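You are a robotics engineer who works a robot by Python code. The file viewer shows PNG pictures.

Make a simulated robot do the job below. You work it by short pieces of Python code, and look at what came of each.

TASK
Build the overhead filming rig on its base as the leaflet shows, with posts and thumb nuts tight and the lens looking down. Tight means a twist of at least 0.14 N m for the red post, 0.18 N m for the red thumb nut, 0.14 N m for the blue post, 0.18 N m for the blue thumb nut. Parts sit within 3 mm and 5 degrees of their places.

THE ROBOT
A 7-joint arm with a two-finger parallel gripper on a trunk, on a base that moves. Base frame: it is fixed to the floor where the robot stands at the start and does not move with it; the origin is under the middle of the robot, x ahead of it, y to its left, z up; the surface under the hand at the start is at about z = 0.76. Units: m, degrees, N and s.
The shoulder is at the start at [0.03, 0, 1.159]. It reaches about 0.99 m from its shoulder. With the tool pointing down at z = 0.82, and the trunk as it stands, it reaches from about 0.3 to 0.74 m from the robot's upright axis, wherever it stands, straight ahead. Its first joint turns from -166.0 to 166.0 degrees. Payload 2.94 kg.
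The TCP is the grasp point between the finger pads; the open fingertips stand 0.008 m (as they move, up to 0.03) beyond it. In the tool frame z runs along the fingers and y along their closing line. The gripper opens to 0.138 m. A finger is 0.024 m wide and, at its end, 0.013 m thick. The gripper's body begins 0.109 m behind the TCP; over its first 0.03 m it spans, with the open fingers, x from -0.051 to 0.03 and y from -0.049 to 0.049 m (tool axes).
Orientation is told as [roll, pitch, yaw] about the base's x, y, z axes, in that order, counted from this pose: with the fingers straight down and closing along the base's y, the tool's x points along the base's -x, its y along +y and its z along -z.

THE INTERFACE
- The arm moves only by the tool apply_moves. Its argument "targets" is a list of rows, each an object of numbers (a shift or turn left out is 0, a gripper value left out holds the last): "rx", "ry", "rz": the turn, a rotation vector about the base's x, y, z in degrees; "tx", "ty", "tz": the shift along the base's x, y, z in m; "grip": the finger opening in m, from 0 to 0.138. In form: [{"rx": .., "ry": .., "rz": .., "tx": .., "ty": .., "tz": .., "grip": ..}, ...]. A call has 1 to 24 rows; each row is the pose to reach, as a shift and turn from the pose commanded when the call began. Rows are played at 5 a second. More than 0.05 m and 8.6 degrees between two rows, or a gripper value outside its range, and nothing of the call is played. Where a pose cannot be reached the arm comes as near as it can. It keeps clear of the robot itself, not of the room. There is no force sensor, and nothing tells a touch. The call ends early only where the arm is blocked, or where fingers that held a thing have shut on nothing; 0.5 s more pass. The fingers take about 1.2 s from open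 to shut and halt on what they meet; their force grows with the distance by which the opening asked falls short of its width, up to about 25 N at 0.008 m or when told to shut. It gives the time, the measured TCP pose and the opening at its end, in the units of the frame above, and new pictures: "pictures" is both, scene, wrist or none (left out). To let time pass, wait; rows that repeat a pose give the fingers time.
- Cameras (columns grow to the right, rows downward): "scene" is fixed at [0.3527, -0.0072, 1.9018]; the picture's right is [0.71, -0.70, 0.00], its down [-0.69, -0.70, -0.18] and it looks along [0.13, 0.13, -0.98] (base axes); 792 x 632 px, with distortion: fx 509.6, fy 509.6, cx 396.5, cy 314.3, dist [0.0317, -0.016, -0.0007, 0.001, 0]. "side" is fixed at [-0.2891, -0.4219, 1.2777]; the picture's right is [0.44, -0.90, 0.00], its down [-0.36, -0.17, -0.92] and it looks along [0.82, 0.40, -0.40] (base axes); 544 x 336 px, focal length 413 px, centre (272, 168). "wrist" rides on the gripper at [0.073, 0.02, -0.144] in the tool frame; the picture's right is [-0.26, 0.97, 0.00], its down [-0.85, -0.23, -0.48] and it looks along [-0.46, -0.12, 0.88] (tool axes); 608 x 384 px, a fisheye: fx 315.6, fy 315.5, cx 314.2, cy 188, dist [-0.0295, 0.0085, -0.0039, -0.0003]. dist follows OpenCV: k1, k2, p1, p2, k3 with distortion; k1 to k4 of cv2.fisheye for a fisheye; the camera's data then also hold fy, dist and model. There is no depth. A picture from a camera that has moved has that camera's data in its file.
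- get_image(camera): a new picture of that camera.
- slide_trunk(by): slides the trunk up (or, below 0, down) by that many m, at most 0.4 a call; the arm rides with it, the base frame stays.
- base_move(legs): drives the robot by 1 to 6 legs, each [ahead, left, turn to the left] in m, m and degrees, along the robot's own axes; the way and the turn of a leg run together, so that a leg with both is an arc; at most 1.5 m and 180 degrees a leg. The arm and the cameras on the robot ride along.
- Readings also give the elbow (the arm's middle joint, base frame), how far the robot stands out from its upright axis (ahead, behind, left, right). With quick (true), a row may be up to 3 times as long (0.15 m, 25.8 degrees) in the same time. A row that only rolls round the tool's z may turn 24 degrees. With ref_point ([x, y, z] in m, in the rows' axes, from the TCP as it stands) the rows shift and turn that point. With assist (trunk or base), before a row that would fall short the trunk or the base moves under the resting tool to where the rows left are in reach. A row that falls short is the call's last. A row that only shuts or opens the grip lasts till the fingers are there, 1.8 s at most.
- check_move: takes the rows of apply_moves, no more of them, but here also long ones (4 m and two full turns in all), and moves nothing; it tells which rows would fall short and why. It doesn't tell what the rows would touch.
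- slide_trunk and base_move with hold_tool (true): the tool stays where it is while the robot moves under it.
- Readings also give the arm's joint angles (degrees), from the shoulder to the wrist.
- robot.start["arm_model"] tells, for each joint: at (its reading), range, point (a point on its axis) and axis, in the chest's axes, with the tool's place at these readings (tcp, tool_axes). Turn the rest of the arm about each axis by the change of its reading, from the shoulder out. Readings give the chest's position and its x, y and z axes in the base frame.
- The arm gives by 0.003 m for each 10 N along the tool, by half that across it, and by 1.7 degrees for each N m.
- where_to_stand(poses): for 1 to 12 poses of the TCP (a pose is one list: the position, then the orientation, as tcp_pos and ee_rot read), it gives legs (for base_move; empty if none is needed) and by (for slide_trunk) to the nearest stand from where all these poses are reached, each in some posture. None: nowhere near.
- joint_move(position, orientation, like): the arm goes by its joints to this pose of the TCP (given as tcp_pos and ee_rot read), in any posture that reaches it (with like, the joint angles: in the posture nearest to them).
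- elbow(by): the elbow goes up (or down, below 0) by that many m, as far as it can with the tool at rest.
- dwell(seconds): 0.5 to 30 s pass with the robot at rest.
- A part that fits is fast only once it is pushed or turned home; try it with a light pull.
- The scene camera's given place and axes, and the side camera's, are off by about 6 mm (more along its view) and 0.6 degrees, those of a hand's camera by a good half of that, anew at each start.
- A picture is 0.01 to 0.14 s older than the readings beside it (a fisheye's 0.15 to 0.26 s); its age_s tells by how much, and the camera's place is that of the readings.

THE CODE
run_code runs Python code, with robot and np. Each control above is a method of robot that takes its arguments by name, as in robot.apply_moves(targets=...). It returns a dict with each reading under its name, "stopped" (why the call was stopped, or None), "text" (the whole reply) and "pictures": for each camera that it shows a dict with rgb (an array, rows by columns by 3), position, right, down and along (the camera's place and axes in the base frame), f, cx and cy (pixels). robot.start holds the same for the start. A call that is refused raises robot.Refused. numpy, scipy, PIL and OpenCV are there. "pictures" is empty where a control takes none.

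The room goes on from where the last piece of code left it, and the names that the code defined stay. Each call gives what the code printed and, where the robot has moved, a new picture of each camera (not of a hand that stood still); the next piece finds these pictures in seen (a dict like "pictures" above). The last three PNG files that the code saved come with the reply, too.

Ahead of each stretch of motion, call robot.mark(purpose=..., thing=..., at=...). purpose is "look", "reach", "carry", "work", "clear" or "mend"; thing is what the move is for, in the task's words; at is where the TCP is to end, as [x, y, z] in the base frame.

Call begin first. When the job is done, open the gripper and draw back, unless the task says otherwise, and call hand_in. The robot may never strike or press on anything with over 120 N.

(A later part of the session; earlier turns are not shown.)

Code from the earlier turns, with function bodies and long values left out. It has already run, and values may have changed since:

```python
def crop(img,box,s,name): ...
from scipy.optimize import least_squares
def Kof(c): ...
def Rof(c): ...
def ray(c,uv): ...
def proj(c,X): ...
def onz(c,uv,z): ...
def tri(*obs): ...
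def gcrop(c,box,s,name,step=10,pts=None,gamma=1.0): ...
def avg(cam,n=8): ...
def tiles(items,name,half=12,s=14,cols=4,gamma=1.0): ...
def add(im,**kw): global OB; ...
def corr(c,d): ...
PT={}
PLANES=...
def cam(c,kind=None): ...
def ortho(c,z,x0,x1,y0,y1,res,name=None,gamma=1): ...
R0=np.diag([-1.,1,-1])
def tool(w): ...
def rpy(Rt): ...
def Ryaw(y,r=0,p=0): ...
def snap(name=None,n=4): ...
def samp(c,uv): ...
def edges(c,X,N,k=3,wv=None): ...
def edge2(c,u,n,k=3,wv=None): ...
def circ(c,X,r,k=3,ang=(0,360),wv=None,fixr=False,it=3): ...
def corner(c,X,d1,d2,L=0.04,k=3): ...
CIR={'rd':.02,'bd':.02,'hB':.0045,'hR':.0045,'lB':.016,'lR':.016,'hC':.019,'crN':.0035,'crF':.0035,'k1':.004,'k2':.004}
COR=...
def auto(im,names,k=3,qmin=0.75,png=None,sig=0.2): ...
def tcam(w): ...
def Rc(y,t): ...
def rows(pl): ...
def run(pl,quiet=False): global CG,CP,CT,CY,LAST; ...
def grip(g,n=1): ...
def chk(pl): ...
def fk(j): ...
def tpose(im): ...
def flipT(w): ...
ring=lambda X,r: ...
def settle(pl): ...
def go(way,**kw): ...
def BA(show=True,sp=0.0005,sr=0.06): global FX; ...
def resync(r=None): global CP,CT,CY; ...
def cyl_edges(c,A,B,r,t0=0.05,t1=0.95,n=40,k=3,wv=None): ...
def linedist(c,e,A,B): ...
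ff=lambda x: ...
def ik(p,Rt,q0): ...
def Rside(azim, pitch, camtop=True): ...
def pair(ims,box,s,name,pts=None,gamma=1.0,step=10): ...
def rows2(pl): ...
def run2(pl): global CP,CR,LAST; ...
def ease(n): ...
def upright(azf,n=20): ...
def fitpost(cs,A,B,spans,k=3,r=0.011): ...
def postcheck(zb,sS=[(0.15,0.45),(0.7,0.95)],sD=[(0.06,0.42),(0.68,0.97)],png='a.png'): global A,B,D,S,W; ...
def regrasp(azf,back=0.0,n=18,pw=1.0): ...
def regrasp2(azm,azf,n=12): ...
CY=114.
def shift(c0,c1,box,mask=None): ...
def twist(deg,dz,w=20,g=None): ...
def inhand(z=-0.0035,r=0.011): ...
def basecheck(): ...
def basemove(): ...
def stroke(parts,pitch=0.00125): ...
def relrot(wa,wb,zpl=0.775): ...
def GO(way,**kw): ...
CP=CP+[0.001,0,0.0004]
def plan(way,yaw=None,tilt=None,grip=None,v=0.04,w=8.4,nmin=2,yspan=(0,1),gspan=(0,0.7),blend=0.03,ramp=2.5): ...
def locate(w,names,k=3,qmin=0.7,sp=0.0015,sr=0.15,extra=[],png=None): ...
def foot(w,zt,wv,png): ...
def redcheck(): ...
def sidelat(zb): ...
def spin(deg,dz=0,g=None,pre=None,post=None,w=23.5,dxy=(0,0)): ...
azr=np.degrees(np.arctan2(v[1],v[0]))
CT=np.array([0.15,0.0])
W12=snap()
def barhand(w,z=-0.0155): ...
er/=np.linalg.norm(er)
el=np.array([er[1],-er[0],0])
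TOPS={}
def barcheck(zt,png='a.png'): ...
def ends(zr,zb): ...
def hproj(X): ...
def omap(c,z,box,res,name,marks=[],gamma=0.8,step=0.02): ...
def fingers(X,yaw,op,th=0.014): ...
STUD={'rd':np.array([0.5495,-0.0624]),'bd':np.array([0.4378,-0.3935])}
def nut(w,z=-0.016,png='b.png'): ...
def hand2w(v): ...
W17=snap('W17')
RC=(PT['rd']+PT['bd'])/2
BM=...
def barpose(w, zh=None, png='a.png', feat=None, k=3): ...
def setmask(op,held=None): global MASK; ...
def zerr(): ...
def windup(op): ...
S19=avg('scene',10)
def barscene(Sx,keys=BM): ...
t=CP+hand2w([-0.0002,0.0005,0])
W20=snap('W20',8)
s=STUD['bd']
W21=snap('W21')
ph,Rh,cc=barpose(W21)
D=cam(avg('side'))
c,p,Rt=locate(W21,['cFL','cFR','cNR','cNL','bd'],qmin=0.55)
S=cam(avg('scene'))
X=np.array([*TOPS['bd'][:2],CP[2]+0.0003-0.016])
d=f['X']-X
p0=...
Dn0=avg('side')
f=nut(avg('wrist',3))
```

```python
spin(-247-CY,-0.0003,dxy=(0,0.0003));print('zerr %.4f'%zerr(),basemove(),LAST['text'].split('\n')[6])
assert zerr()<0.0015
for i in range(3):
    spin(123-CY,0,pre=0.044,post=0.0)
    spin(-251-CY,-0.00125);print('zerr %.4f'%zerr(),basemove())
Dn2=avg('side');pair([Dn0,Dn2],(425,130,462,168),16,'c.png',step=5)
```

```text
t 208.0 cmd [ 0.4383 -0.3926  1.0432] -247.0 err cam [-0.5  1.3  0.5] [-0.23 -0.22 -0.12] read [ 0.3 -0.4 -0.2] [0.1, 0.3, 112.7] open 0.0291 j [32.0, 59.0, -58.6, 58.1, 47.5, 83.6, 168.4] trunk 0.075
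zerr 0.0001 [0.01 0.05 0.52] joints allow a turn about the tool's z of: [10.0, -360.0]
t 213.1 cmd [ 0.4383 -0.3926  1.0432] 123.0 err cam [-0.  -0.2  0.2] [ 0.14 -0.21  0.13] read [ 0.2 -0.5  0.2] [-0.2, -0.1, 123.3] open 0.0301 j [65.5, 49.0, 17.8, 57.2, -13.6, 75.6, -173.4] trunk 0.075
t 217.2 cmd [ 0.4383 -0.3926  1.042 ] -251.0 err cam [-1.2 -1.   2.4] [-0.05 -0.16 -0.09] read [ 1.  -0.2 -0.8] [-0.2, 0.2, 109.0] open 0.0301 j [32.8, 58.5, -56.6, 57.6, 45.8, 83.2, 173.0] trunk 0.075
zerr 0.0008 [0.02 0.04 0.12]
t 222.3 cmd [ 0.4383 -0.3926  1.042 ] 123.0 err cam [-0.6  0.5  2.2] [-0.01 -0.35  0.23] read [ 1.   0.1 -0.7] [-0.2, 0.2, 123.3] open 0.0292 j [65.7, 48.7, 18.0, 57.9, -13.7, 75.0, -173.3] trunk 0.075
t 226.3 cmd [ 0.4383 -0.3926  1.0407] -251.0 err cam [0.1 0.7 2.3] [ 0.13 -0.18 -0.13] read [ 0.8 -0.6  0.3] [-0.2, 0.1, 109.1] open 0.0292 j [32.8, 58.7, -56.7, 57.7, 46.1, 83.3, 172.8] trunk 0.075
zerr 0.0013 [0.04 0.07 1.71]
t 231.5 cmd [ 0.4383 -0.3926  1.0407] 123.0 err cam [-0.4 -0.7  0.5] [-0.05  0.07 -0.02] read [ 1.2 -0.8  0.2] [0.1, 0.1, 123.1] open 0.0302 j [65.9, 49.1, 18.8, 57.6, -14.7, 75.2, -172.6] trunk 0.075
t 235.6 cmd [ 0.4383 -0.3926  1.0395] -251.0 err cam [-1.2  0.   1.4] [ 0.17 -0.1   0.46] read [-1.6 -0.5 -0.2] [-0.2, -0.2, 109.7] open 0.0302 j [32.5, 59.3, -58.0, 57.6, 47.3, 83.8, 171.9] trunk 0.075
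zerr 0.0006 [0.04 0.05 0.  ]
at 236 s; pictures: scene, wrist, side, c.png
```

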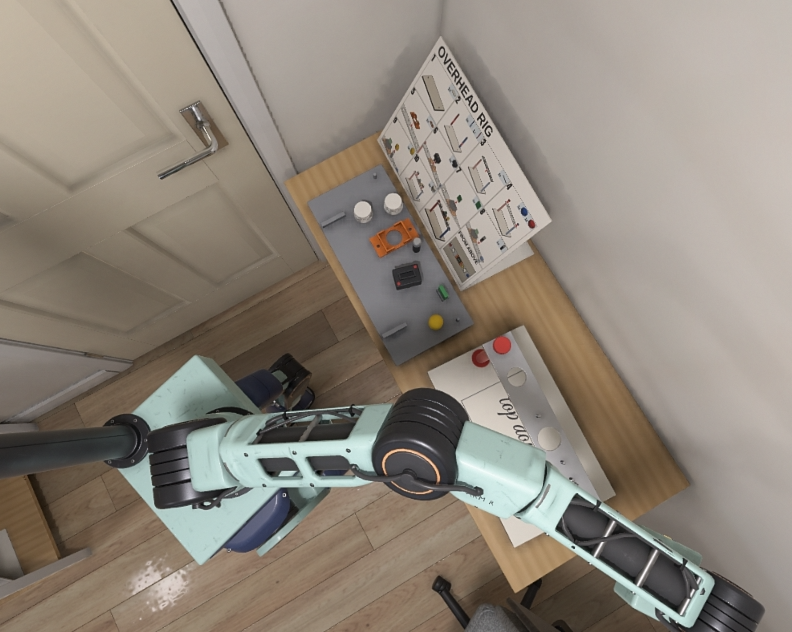

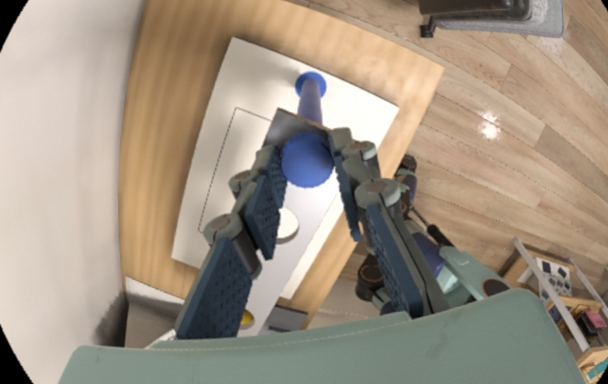

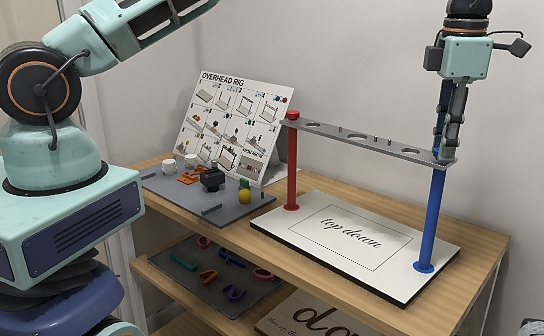

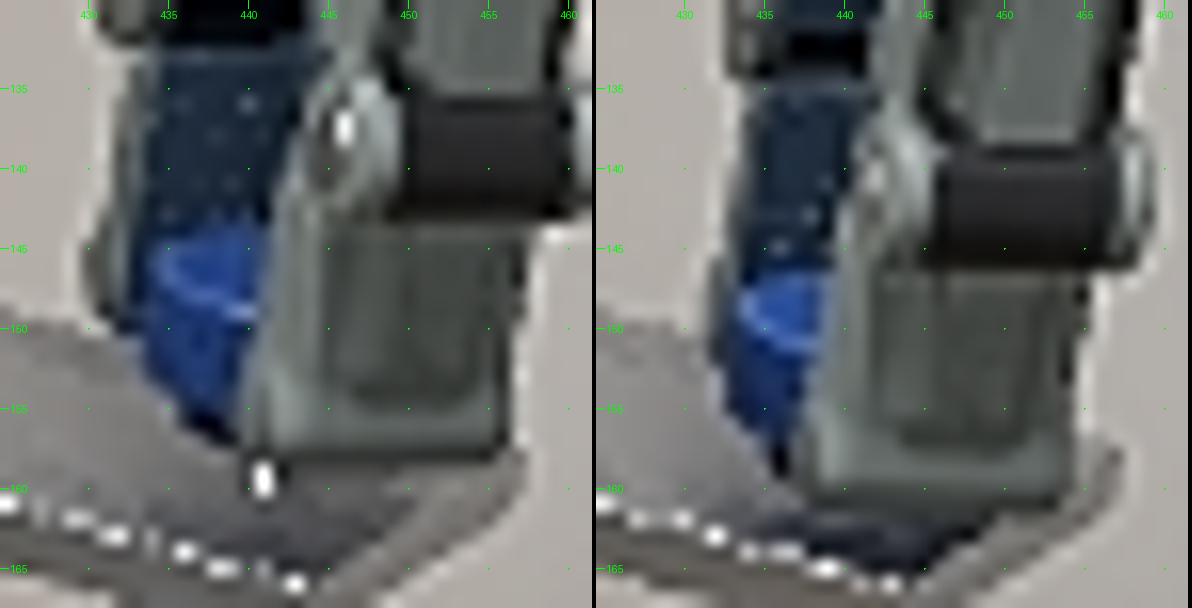

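```python
windup(0.046);basecheck()
# refine tray parts with the close views
auto('W17',['L1','L2','crN'],qmin=0.6);auto('W20',['k1','k2'],qmin=0.6)
c=cam('W10')
for nm,uv,z in[('plate',[(364,19),(384.5,107.5),(529.5,80),(520.5,2.5)],0.7765),('wall out',[(404,14.5),(421.5,102.5),(517.3,85.5),(506,5)],0.7865),('wall in',[(411,19.5),(425.5,96.5),(512,81),(502.7,11)],0.7865),('gap',[(440.5,13),(455,94),(478,8),(489.5,87)],0.7865)]:
    Q=onz(c,uv,z);cc_=(PT['crN']+PT['crF'])/2;u=PT['crF']-PT['crN'];u/=np.linalg.norm(u);v=np.cross([0,0,1],u)
    print(nm,((Q-cc_)@np.array([u,v]).T*1000).round(1).tolist())
print(cc_,np.degrees(np.arctan2(u[1],u[0])),np.linalg.norm(PT['crF']-PT['crN']))
f=circ(c,cc_,0.02,k=3);print(f['X'],f['r'])
print('mic rel',((PT['mic']-cc_)@np.array([u,v]).T*1000),'L2',((PT['L2']-cc_)@np.array([u,v]).T*1000),'L1',((PT['L1']-cc_)@np.array([u,v]).T*1000))
gcrop(W17,(0,60,240,270),5.5,'a.png');gcrop(W20,(225,0,420,130),7,'b.png',gamma=0.6)
```

```text
t 236.6 cmd [ 0.4383 -0.3926  1.0395] -251.0 err cam [-1.1 -1.2 -0. ] [ 0.19 -0.13 -0.06] read [-1.3 -0.5 -0.2] [-0.2, -0.2, 109.0] open 0.046 j [32.5, 59.3, -58.1, 57.5, 47.4, 83.9, 172.4] trunk 0.075
spring-back: picture (array([-0.51, -0.28,  0.55]), array([ 0.005, -0.101, -0.355]), 102) reading -0.46 j7 0.4 => 0.21 N m
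base corners px [array([0.01, 0.37]), array([-0.03,  0.04]), array([-0.01,  0.04]), array([ 1.74, -0.14])]
W17 L1 [-0.  -1.6] r0.0191 q1.00 | W17 L2 [-0.5 -1. ] r0.0191 q0.90 | W17 crN [ 0.3 -1.3] r0.0035 q1.00 | 
W20 k1 [ 1.3 -0.7] r0.0031 q1.00 | W20 k2 [ 2.1 -0.6] r0.0031 q0.98 | 
plate [[-51.8, 26.2], [-51.9, -25.6], [51.4, -25.7], [51.7, 25.8]]
wall out [[-32.3, 24.7], [-32.4, -24.4], [33.4, -25.0], [32.5, 24.5]]
wall in [[-29.1, 21.5], [-29.5, -21.5], [29.4, -21.6], [29.2, 21.0]]
gap [[-11.7, 22.8], [-11.4, -23.4], [12.3, 23.6], [12.2, -23.0]]
[0.6092 0.2708 0.7764] -15.590988251125104 0.08370372133376722
[0.609  0.2708 0.7764] 0.018770950743236415
mic rel [ 32.0238 -47.4451] L2 [34.5246 65.7484] L1 [-34.9554  82.2964]
at 237 s; pictures: scene, wrist, side, a.png, b.png
```

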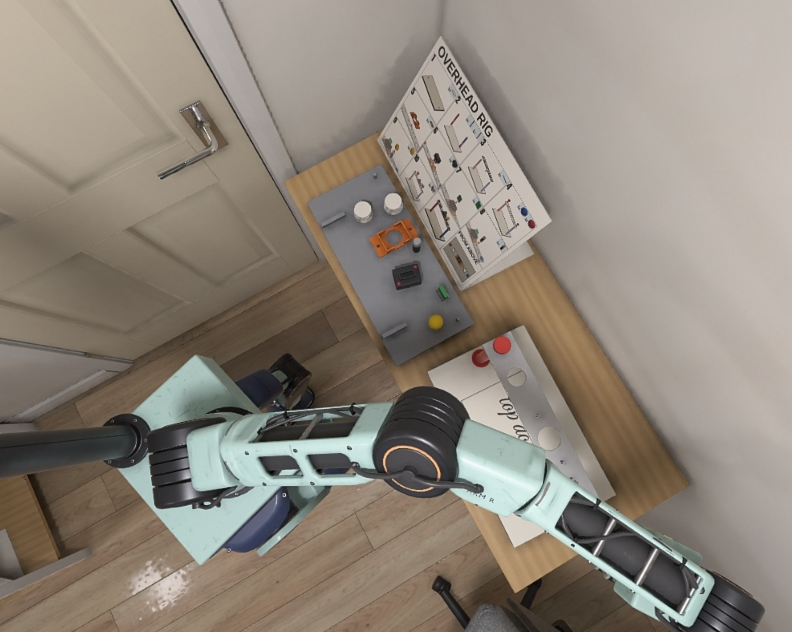

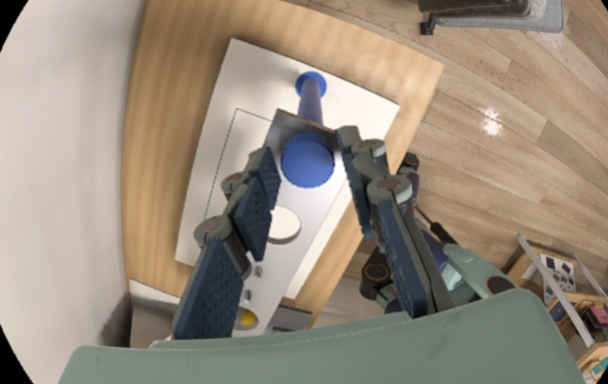

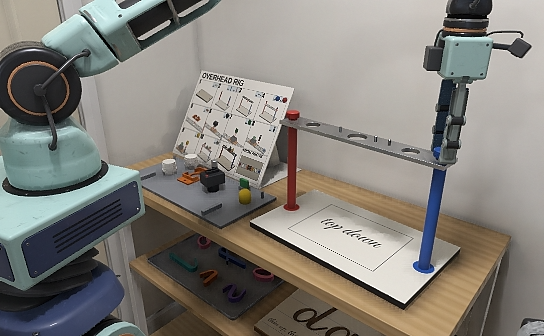

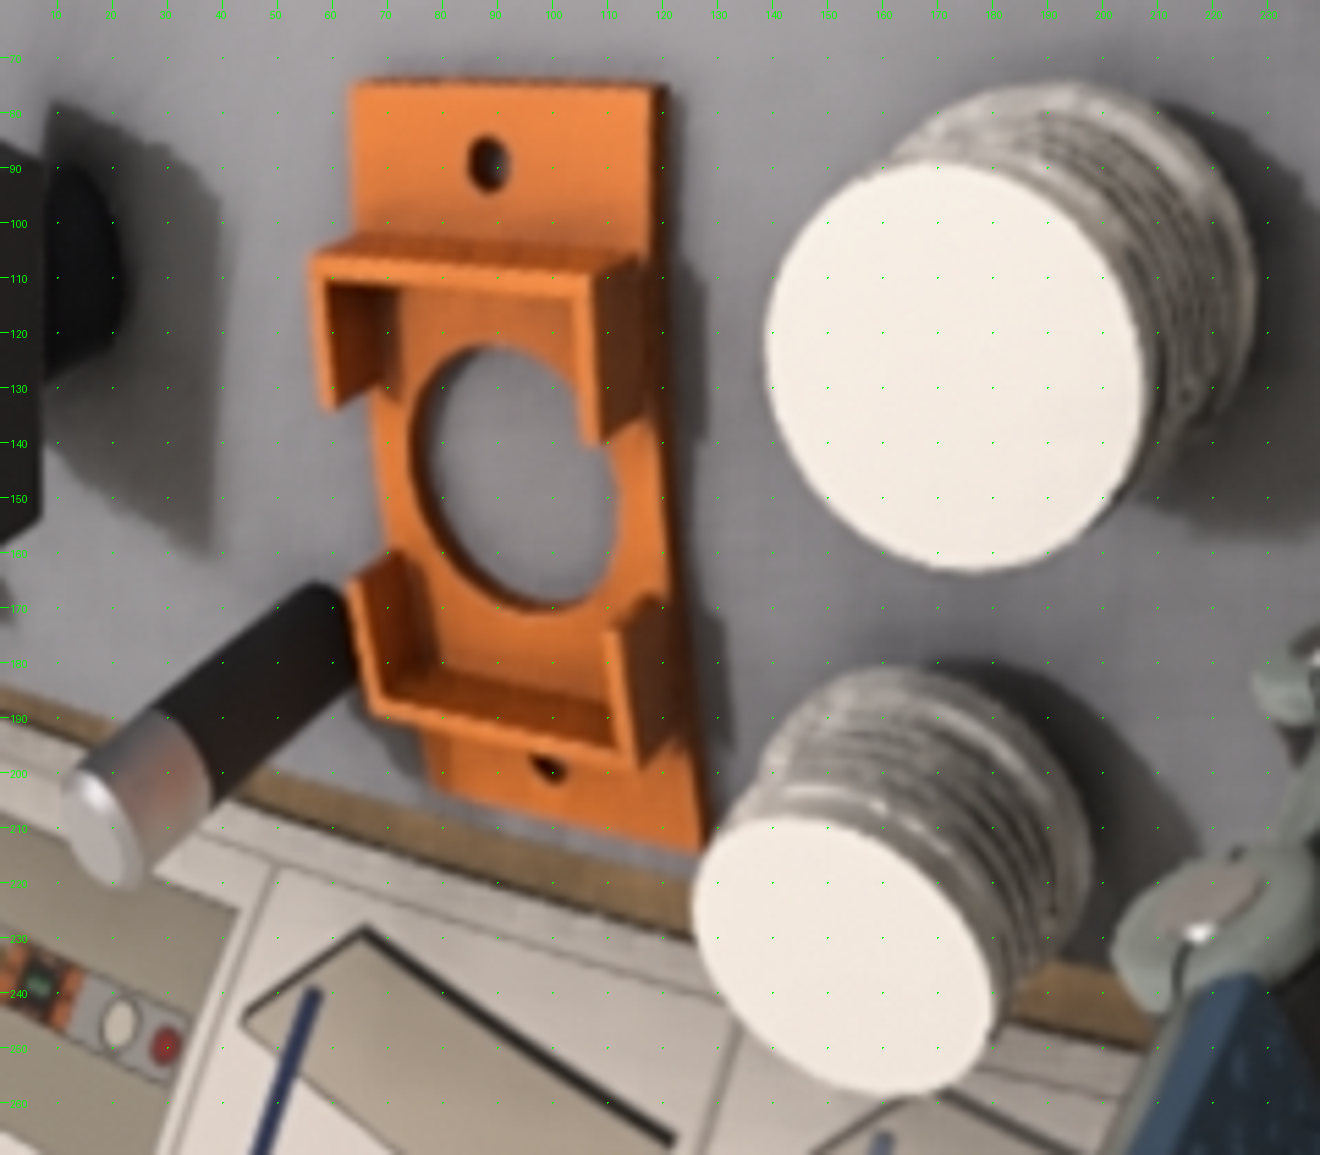

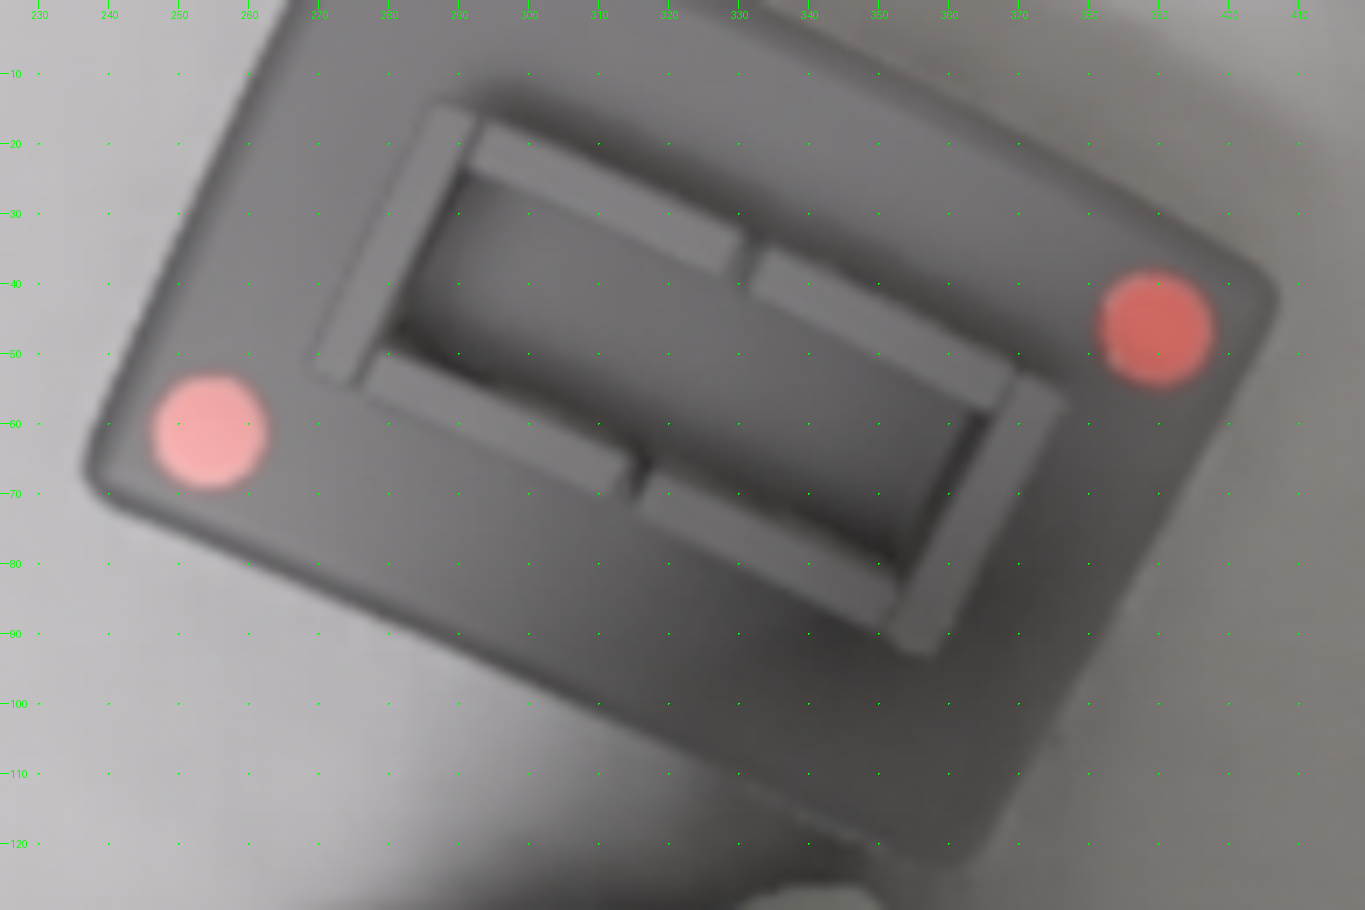

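```python
spin(60,0,post=0.0)
spin(-30,0,w=8)
windup(0.066);print(basemove())
```

```text
t 238.5 cmd [ 0.4383 -0.3926  1.0395] -191.0 err cam [-1.4 -0.2 -0.5] [0.09 0.17 0.14] read [-0.2  0.  -1.2] [0.1, -0.2, 169.2] open 0.03 j [35.5, 55.7, -47.8, 57.7, 38.1, 80.4, 115.9] trunk 0.075
t 240.0 cmd [ 0.4383 -0.3926  1.0395] -221.0 err cam [-1.  -0.4  0.5] [ 0.05 -0.05  0.6 ] read [ 0.2 -0.5 -1.1] [0.0, -0.1, 139.7] open 0.03 j [34.2, 57.0, -51.9, 57.8, 42.0, 81.5, 143.8] trunk 0.075
t 241.2 cmd [ 0.4383 -0.3926  1.0395] -221.0 err cam [-1.2  0.9  0.7] [ 0.06 -0.13 -0.  ] read [ 0.1 -0.5 -1.1] [-0.1, 0.1, 139.0] open 0.066 j [34.2, 57.1, -52.0, 57.8, 42.1, 81.5, 144.4] trunk 0.075
spring-back: picture (array([-0.46, -0.26,  0.16]), array([-0.006,  0.015, -0.519]), 162) reading -0.48 j7 0.5 => 0.31 N m
[0.05 0.08 1.31]
at 241 s; pictures: scene, wrist, side
```

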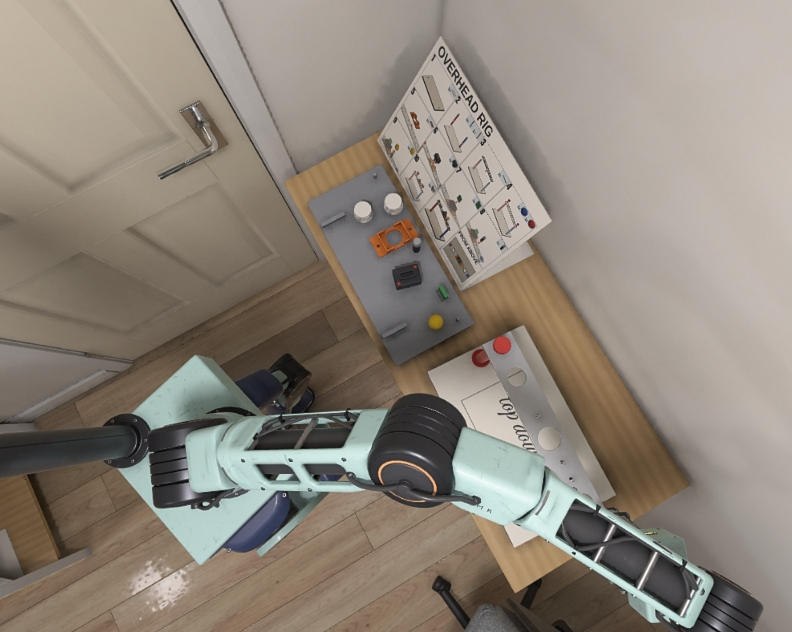

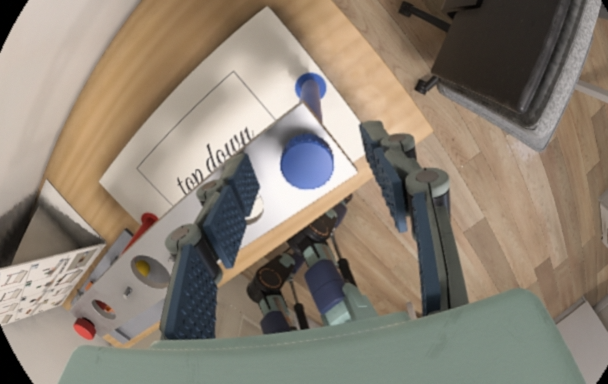

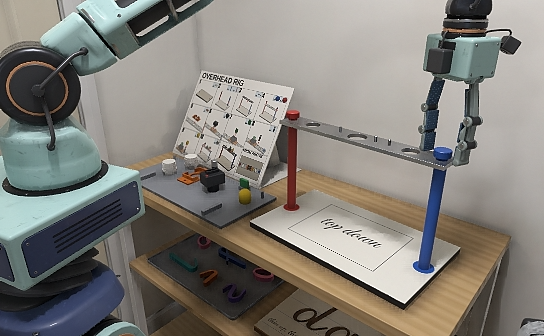

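```python
add('W10',cw1=(404,14.5,.6),cw2=(421.5,102.5,.6),cw3=(517.3,85.5,.6),cw4=(506,5,.6))
add('W17',cw1=(107,109.5,.6),cw2=(55.8,105.7,.6),cw3=(67,188.7,.6),cw4=(115.6,199,.6))
PLANES.append(['cw1','cw2','cw3','cw4'])
BA(['cw1','cw2','cw3','cw4','crN','crF','k1','k2','mic','L1','L2','rd','bd'])
cc_=(PT['crN']+PT['crF'])/2;u=PT['crF']-PT['crN'];u[2]=0;u/=np.linalg.norm(u);v=np.cross([0,0,1],u);azc=np.degrees(np.arctan2(u[1],u[0]))
print([((PT[k]-cc_)@np.array([u,v,[0,0,1]]).T*1000).round(1).tolist() for k in('cw1','cw2','cw3','cw4')],azc)
G=cc_-u*0.016;G[2]=cc_[2]+0.031
robot.mark(purpose='reach',thing='camera cradle',at=list(G))
pl=plan([[CP[0],CP[1],1.095],[0.55,0.06,1.085],[G[0],G[1],0.93]],yaw=-45,v=0.045,w=8.5,ramp=3);print(len(pl))
txt=robot.check_move(targets=rows(pl[:24]))['text'];assert txt.startswith('every'),txt
run(pl)
S22=avg('scene',10);D22=avg('side',10)
GO(G,yaw=azc,yspan=(0,0.6),v=0.03)
W22=snap('W22')
c,p,Rt=locate(W22,['crN','k1','k2','L1','L2','mic'],qmin=0.6);print(R0@Rt.T@(cc_-p))
```

```text
cost 59.8 550
wrist [3.46 3.02 3.01] [-0.07  0.25  0.12] sd [0.2 0.5 1.1] [0.05 0.04 0.04]
 dp W8 [ 0.   -0.13 -0.2 ] [-0.03 -0.   -0.  ]
 dp W9 [-0.16 -0.22  0.47] [ 0.02 -0.06 -0.19]
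 dp W10 [-0.09  0.02 -0.19] [-0.    0.03  0.03]
 dp W17 [ 0.4  -0.11  0.21] [-0.02 -0.01  0.03]
 dp W20 [-0.54 -0.05 -0.38] [-0.    0.02 -0.  ]
L1 [0.5975 0.3594 0.8112] [0.3 0.3 1.2]
L2 [0.66   0.3248 0.8113] [0.4 0.3 1.2]
bd [ 0.438  -0.3922  0.7785] [0.4 0.5 1.2]
crF [0.6494 0.2596 0.7762] [0.4 0.4 1.2]
crN [0.5688 0.2821 0.7761] [0.3 0.3 1.2]
cw1 [0.5844 0.3035 0.7871] [0.4 0.4 1.3]
cw2 [0.5712 0.2564 0.7871] [0.4 0.5 1.3]
cw3 [0.6338 0.2384 0.7871] [0.5 0.6 1.3]
cw4 [0.6462 0.286  0.7871] [0.6 0.5 1.3]
k1 [0.532  0.1772 0.8256] [0.3 0.3 1.1]
k2 [0.584  0.1789 0.8256] [0.3 0.3 1.1]
mic [0.6272 0.2166 0.8269] [0.3 0.3 1.1]
rd [ 0.5499 -0.0613  0.7784] [0.3 0.3 1.2]
[[-32.6, 24.8, 11.0], [-32.6, -24.1, 11.0], [32.5, -24.7, 11.0], [31.7, 24.5, 11.0]] -15.608501653914225
23
t 246.3 cmd [0.5937 0.2752 0.93  ] -45.0 err cam [-0.4 -0.   0.8] [ 0.07 -0.12  0.02] read [1.4 0.4 1.1] [0.2, -0.1, -44.9] open 0.066 j [-25.6, 38.5, -14.4, 96.7, 12.4, 46.3, 50.5] trunk 0.075
10 rows
t 248.6 cmd [0.5937 0.2752 0.8071] -15.6 err cam [ 0.5 -0.2  0.8] [-0.09  0.25 -0.12] read [ 0.8 -1.3 -0.9] [-0.1, 0.2, -15.6] open 0.066 j [-18.8, 52.1, -5.2, 95.3, 7.5, 33.2, 24.9] trunk 0.075
tool [0.5942 0.275  0.8079] [ -0.16   0.22 -15.73]
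locate ['crN', 'k1', 'k2', 'L1', 'mic'] rms 0.09 tool [0.594  0.2742 0.8086] err [ 0.3 -1.   1.5] [-0.08  0.26 -0.08]
[ 0.0156  0.001  -0.0325]
at 249 s; pictures: scene, wrist, side
```

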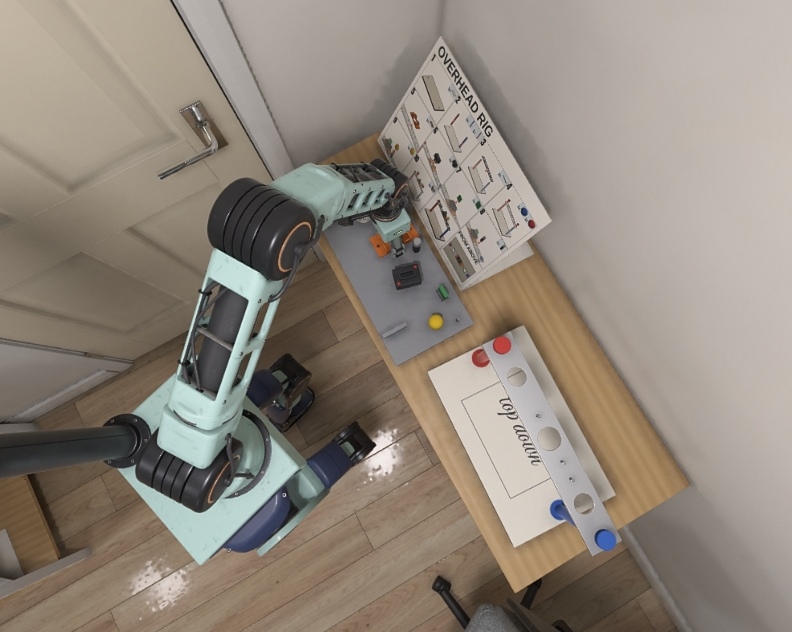

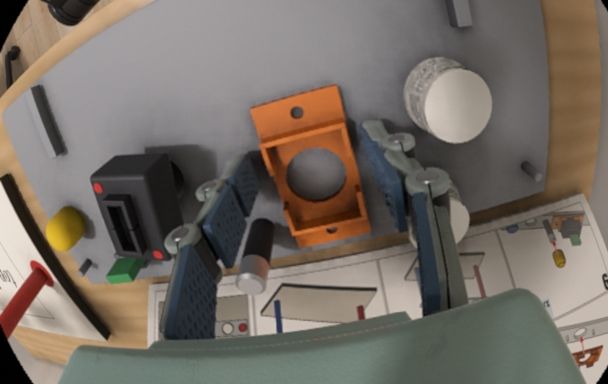

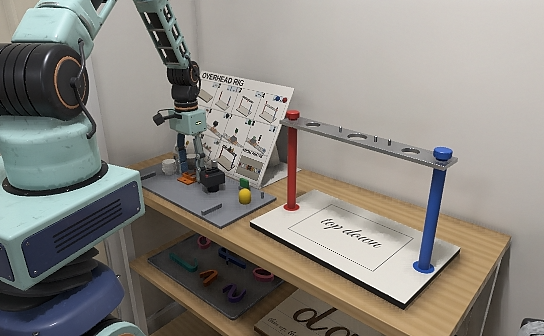

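```python
t=CP+hand2w([0,0.0008,-0.0005])
run([(t,CY,CT,0.058),(t,CY,CT,0.0)])
W23=snap('W23',8)
c,p,Rt=locate(W23,['k1','k2','L1','L2','mic'],qmin=0.6);ZC=(R0@Rt.T@(cc_-p))[2];print(ZC)
def cradle(w,png='b.png',z=None,x0=0.016):
    z=ZC if z is None else z
    H=flipT(w);f=circ(H,[x0-0.042,0,z],0.0036,k=3,wv=(1,0,-1));g=circ(H,[x0,0,z],0.0188,k=3,wv=(1,0,-1));E=[];PTS=[f['e'],g['e']]
    for sg in(-1,1):
        xs=x0+np.r_[np.linspace(-0.05,-0.036,12),np.linspace(0.042,0.05,8)];X=np.c_[xs,0*xs+sg*0.026,0*xs+z]
        e=edges(H,X,np.tile([0,sg,0.],(20,1)),3,(-1,0,1));Q=onz(H,e,z);PTS.append(e)
        s=least_squares(lambda x:(Q[:,1]-x[0]-x[1]*(Q[:,0]-x0))*1000,[sg*0.026,0],loss='cauchy',f_scale=0.15);E.append(s.x)
    print('near hole',(f['X']*1000).round(2),round(f['r']*1000,2),'centre',(g['X']*1000).round(2),round(g['r']*1000,2),'edges',[(round(float(e[0])*1000,2),round(float(np.degrees(e[1])),2)) for e in E])
    gcrop(w,(235,70,395,260),6,png,pts=np.vstack(PTS),gamma=0.8);return f,g
cradle(W23)
robot.mark(purpose='carry',thing='camera cradle',at=list(RC+er*0.016+[0,0,0.037]))
run([(t+[0,0,d],CY,CT,0.0) for d in(0.003,0.011,0.021,0.028)]);W24=snap();cradle(W24)
```

```text
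t 250.0 cmd [0.5939 0.2759 0.8066] -15.6 err cam [ 0.4 -0.5  1.4] [-0.1   0.15 -0.09] read [ 0.8  0.1 -0.2] [-0.1, 0.2, -15.6] open 0.0494 j [-18.9, 52.1, -5.2, 95.2, 7.5, 33.2, 25.0] trunk 0.075
tool [0.5943 0.2754 0.808 ] [ -0.14   0.12 -15.7 ]
locate ['k1', 'k2', 'L1', 'mic'] rms 0.06 tool [0.5942 0.2755 0.8076] err [ 0.2 -0.4  1. ] [-0.08  0.18 -0.11]
-0.03145021325471205
near hole [-26.25   0.22 -31.45] 3.31 centre [ 15.9    0.06 -31.45] 18.73 edges [(-25.84, -0.19), (26.02, -0.01)]
t 251.3 cmd [0.5939 0.2759 0.8346] -15.6 err cam [ 0.2 -1.5  1.6] [-0.01  0.19 -0.1 ] read [0.7 0.6 1.4] [-0.1, 0.2, -15.7] open 0.0494 j [-19.2, 48.6, -5.6, 96.1, 7.2, 35.8, 25.3] trunk 0.075
tool [0.5941 0.2744 0.8362] [ -0.07   0.18 -15.71]
near hole [-26.42   0.22 -31.45] 3.1 centre [ 15.53   0.28 -31.45] 18.34 edges [(-25.85, -0.21), (25.97, -0.16)]
at 251 s; pictures: scene, wrist, side, b.png
```

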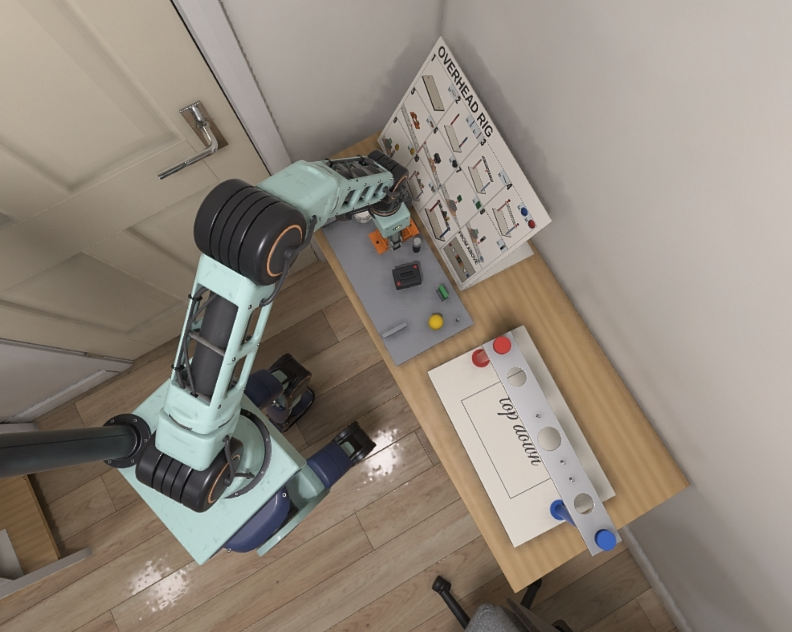

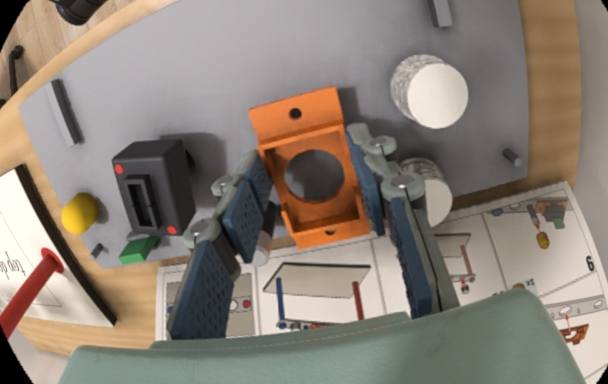

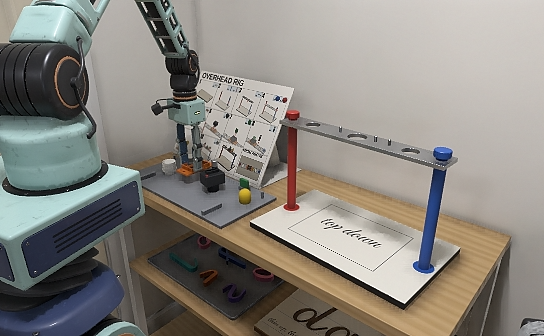

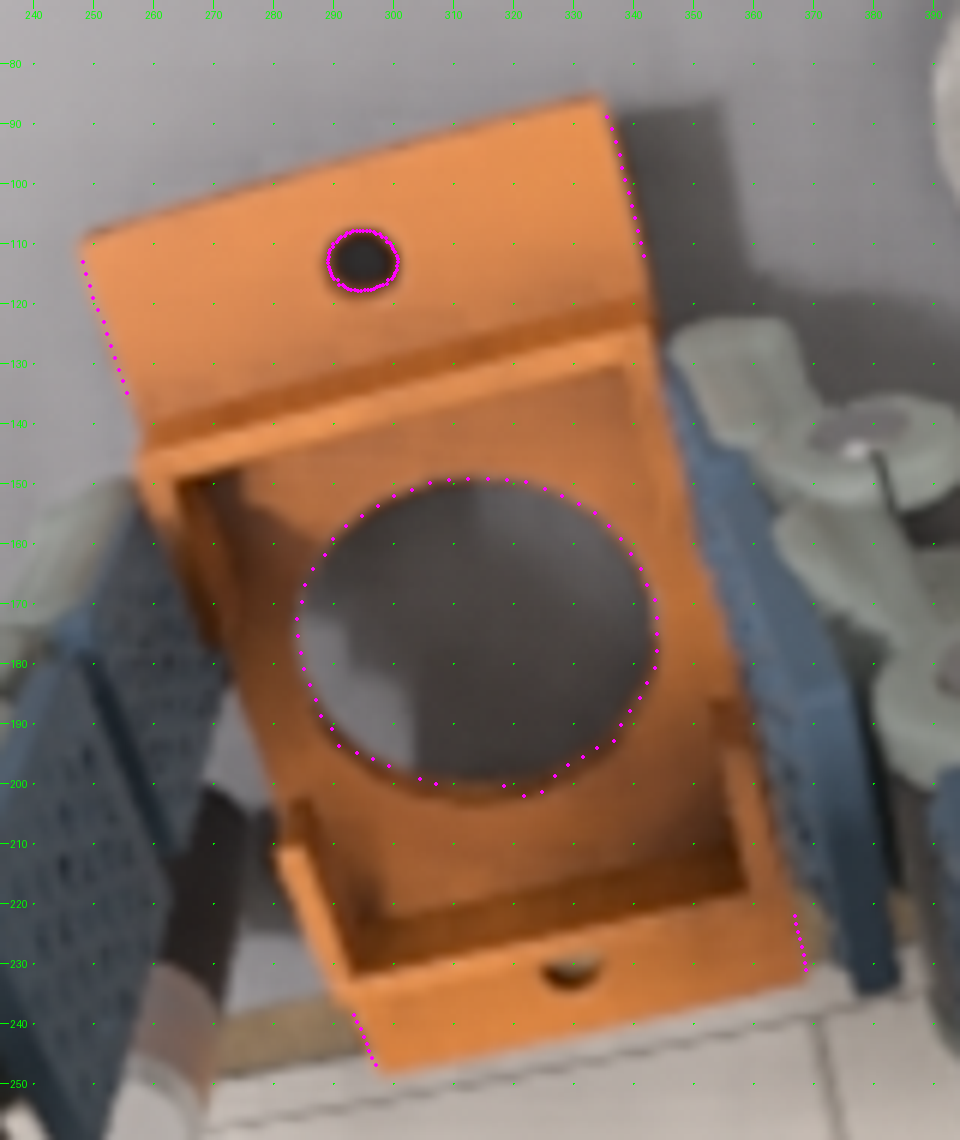

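```python
H=flipT(W12);f=circ(H,[0,0,-0.0155],0.02,k=3,wv=(.58,.58,.58));g=circ(H,[0.1162,0,-0.0155],0.0163,k=3,wv=(.58,.58,.58));print(f['X'],g['X'])
ub=(g['X']-f['X']);ub/=np.linalg.norm(ub)
tiles([(H,proj(H,f['X']+ub*a+[0,0,.005]),proj(H,np.vstack([ring(f['X']+ub*a,0.003),ring(f['X']+ub*a+[0,0,.01],0.003)]))) for a in(-0.042,0.042,0.074)],'c.png',half=14,s=15)
BC=np.array([0.494,-0.2261,0])
T_=BC+er*0.0158+[0,0,1.058]
GO([[CP[0]-0.005,CP[1]-0.01,0.93],[0.55,0.10,1.09],[T_[0],T_[1],1.09],T_],yaw=azr-180+0.1,grip=0.0,v=0.04,ramp=4,yspan=(0.2,0.95))
W25=snap('W25');fc,gc=cradle(W25)
box=lambda x0,x1,y,z0,z1:np.array([[x,sy*y,z] for x in(x0,x1) for sy in(-1,1) for z in(z0,z1)])
setmask(0.05,box(-0.037,0.069,0.027,-0.037,-0.02));SKIP=[0]
ph,Rh,cc=barpose(W25)
for x in(-0.0263,0.0158,0.0578): print('hole in bar',((ph+Rh@[x,0.00015-0.002*(x-0.0158),-0.0365])*1000).round(2))
```

```text
[ 0.0004  0.     -0.0155] [ 0.116  -0.0002 -0.0155]
22 rows
t 255.9 cmd [ 0.4991 -0.2111  1.058 ] -108.6 err cam [-0.6 -0.3  0.9] [-0.06  0.13  0.13] read [0.2 1.2 0.3] [-0.1, -0.1, -108.4] open 0.0494 j [17.1, 34.0, -34.3, 86.2, 20.0, 66.2, 53.4] trunk 0.075
tool [ 0.4985 -0.2115  1.0589] [  -0.1    -0.1  -108.49]
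near hole [-26.03   0.3  -31.45] 3.31 centre [ 15.96   0.07 -31.45] 18.68 edges [(-25.82, -0.17), (25.85, -0.25)]
bar edges [('c', (0.116, 0.0163), 21, 0.01), ('c', (-0.116, 0.0163), 12, -0.11), ('x', -0.028, 23, 0.0), ('x', 0.028, 16, -1.06)]
TCP in bar frame (lat,along,z) mm [-0.23 17.7  53.29] reading [-0.   16.95 52.87] tilt [-0.12  0.24] yaw -89.57
hole in bar [-0.26 44.15 16.9 ]
hole in bar [-0.04  2.05 16.73]
hole in bar [  0.19 -39.95  16.55]
at 256 s; pictures: scene, wrist, side, c.png, b.png, a.png
```

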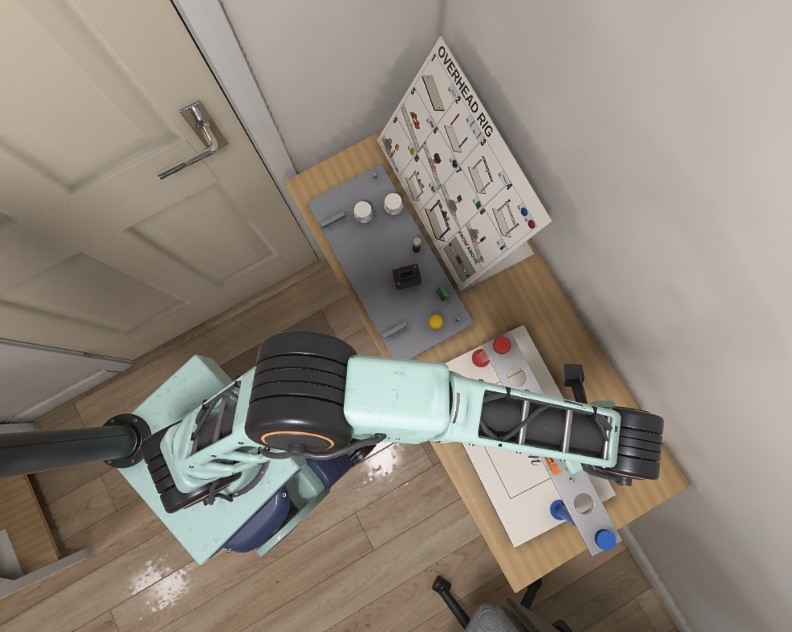

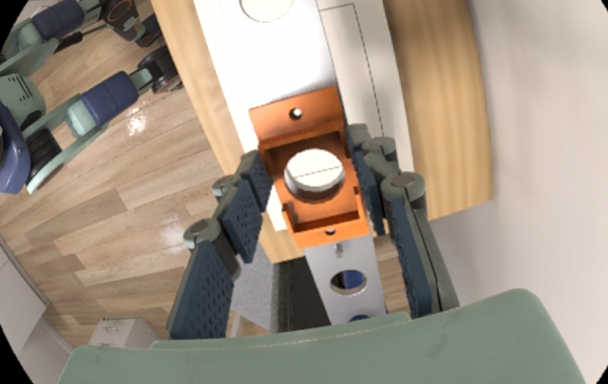

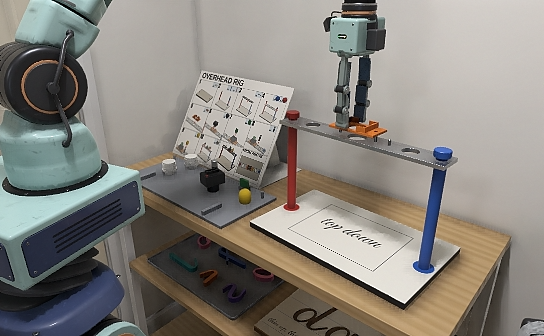

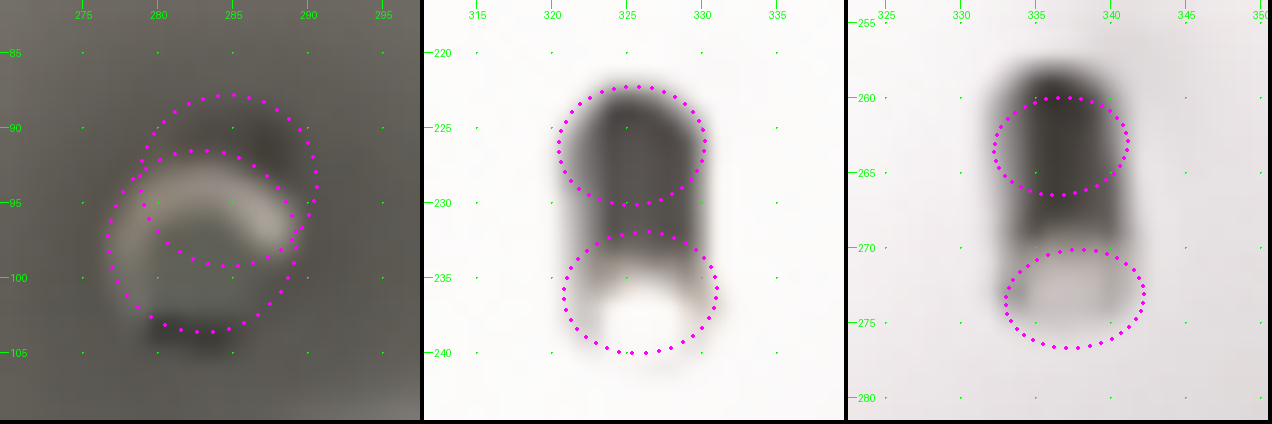

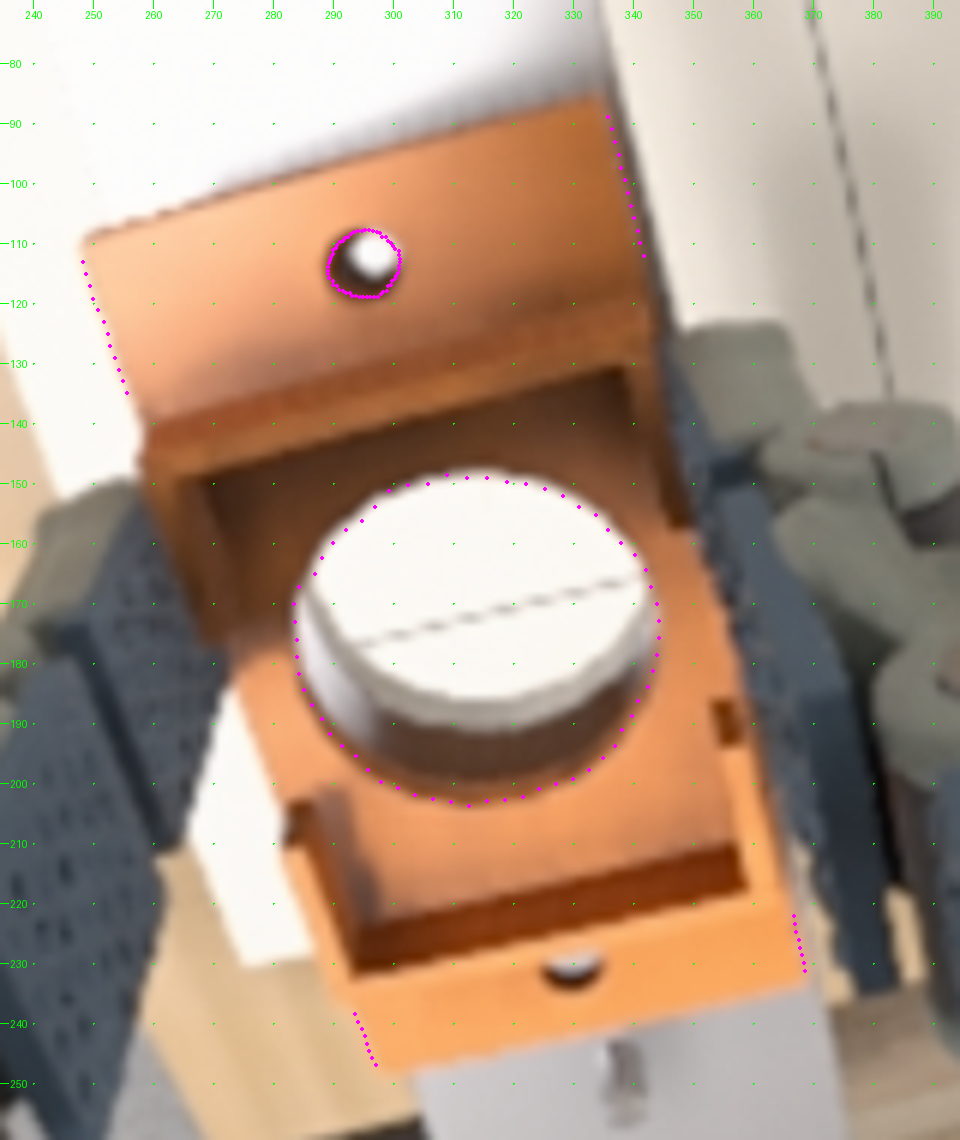

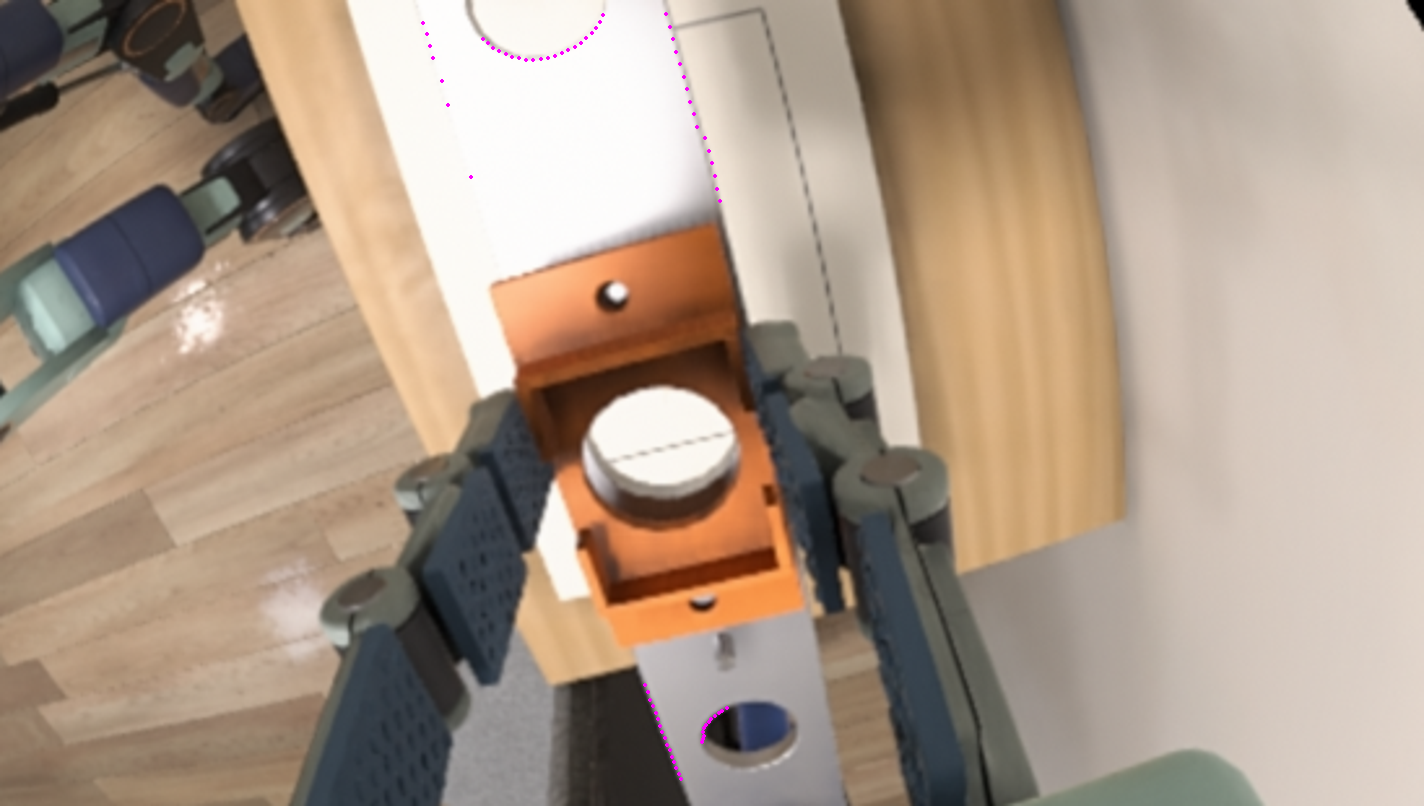

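```python
W26=avg('wrist',6)
ph,Rh,cc=barpose(W26)
f,g=cradle(W26)
for x in(-0.0263,0.0158,0.0578):
    print(((ph+Rh@np.array([x,0.00015,-0.0365]))*1000).round(2))
```

```text
bar edges [('c', (0.116, 0.0163), 21, 0.1), ('c', (-0.116, 0.0163), 12, -0.07), ('x', -0.028, 37, 0.08), ('x', 0.028, 16, -1.07)]
TCP in bar frame (lat,along,z) mm [-0.31 17.46 53.92] reading [-0.   16.95 52.87] tilt [-0.06  0.52] yaw -89.56
near hole [-26.04   0.28 -31.45] 3.32 centre [ 15.61  -0.04 -31.45] 18.91 edges [(-25.8, -0.16), (25.82, -0.27)]
[-0.4  44.09 17.66]
[-0.07  1.99 17.28]
[  0.25 -40.    16.9 ]
at 256 s; pictures: a.png, b.png
```

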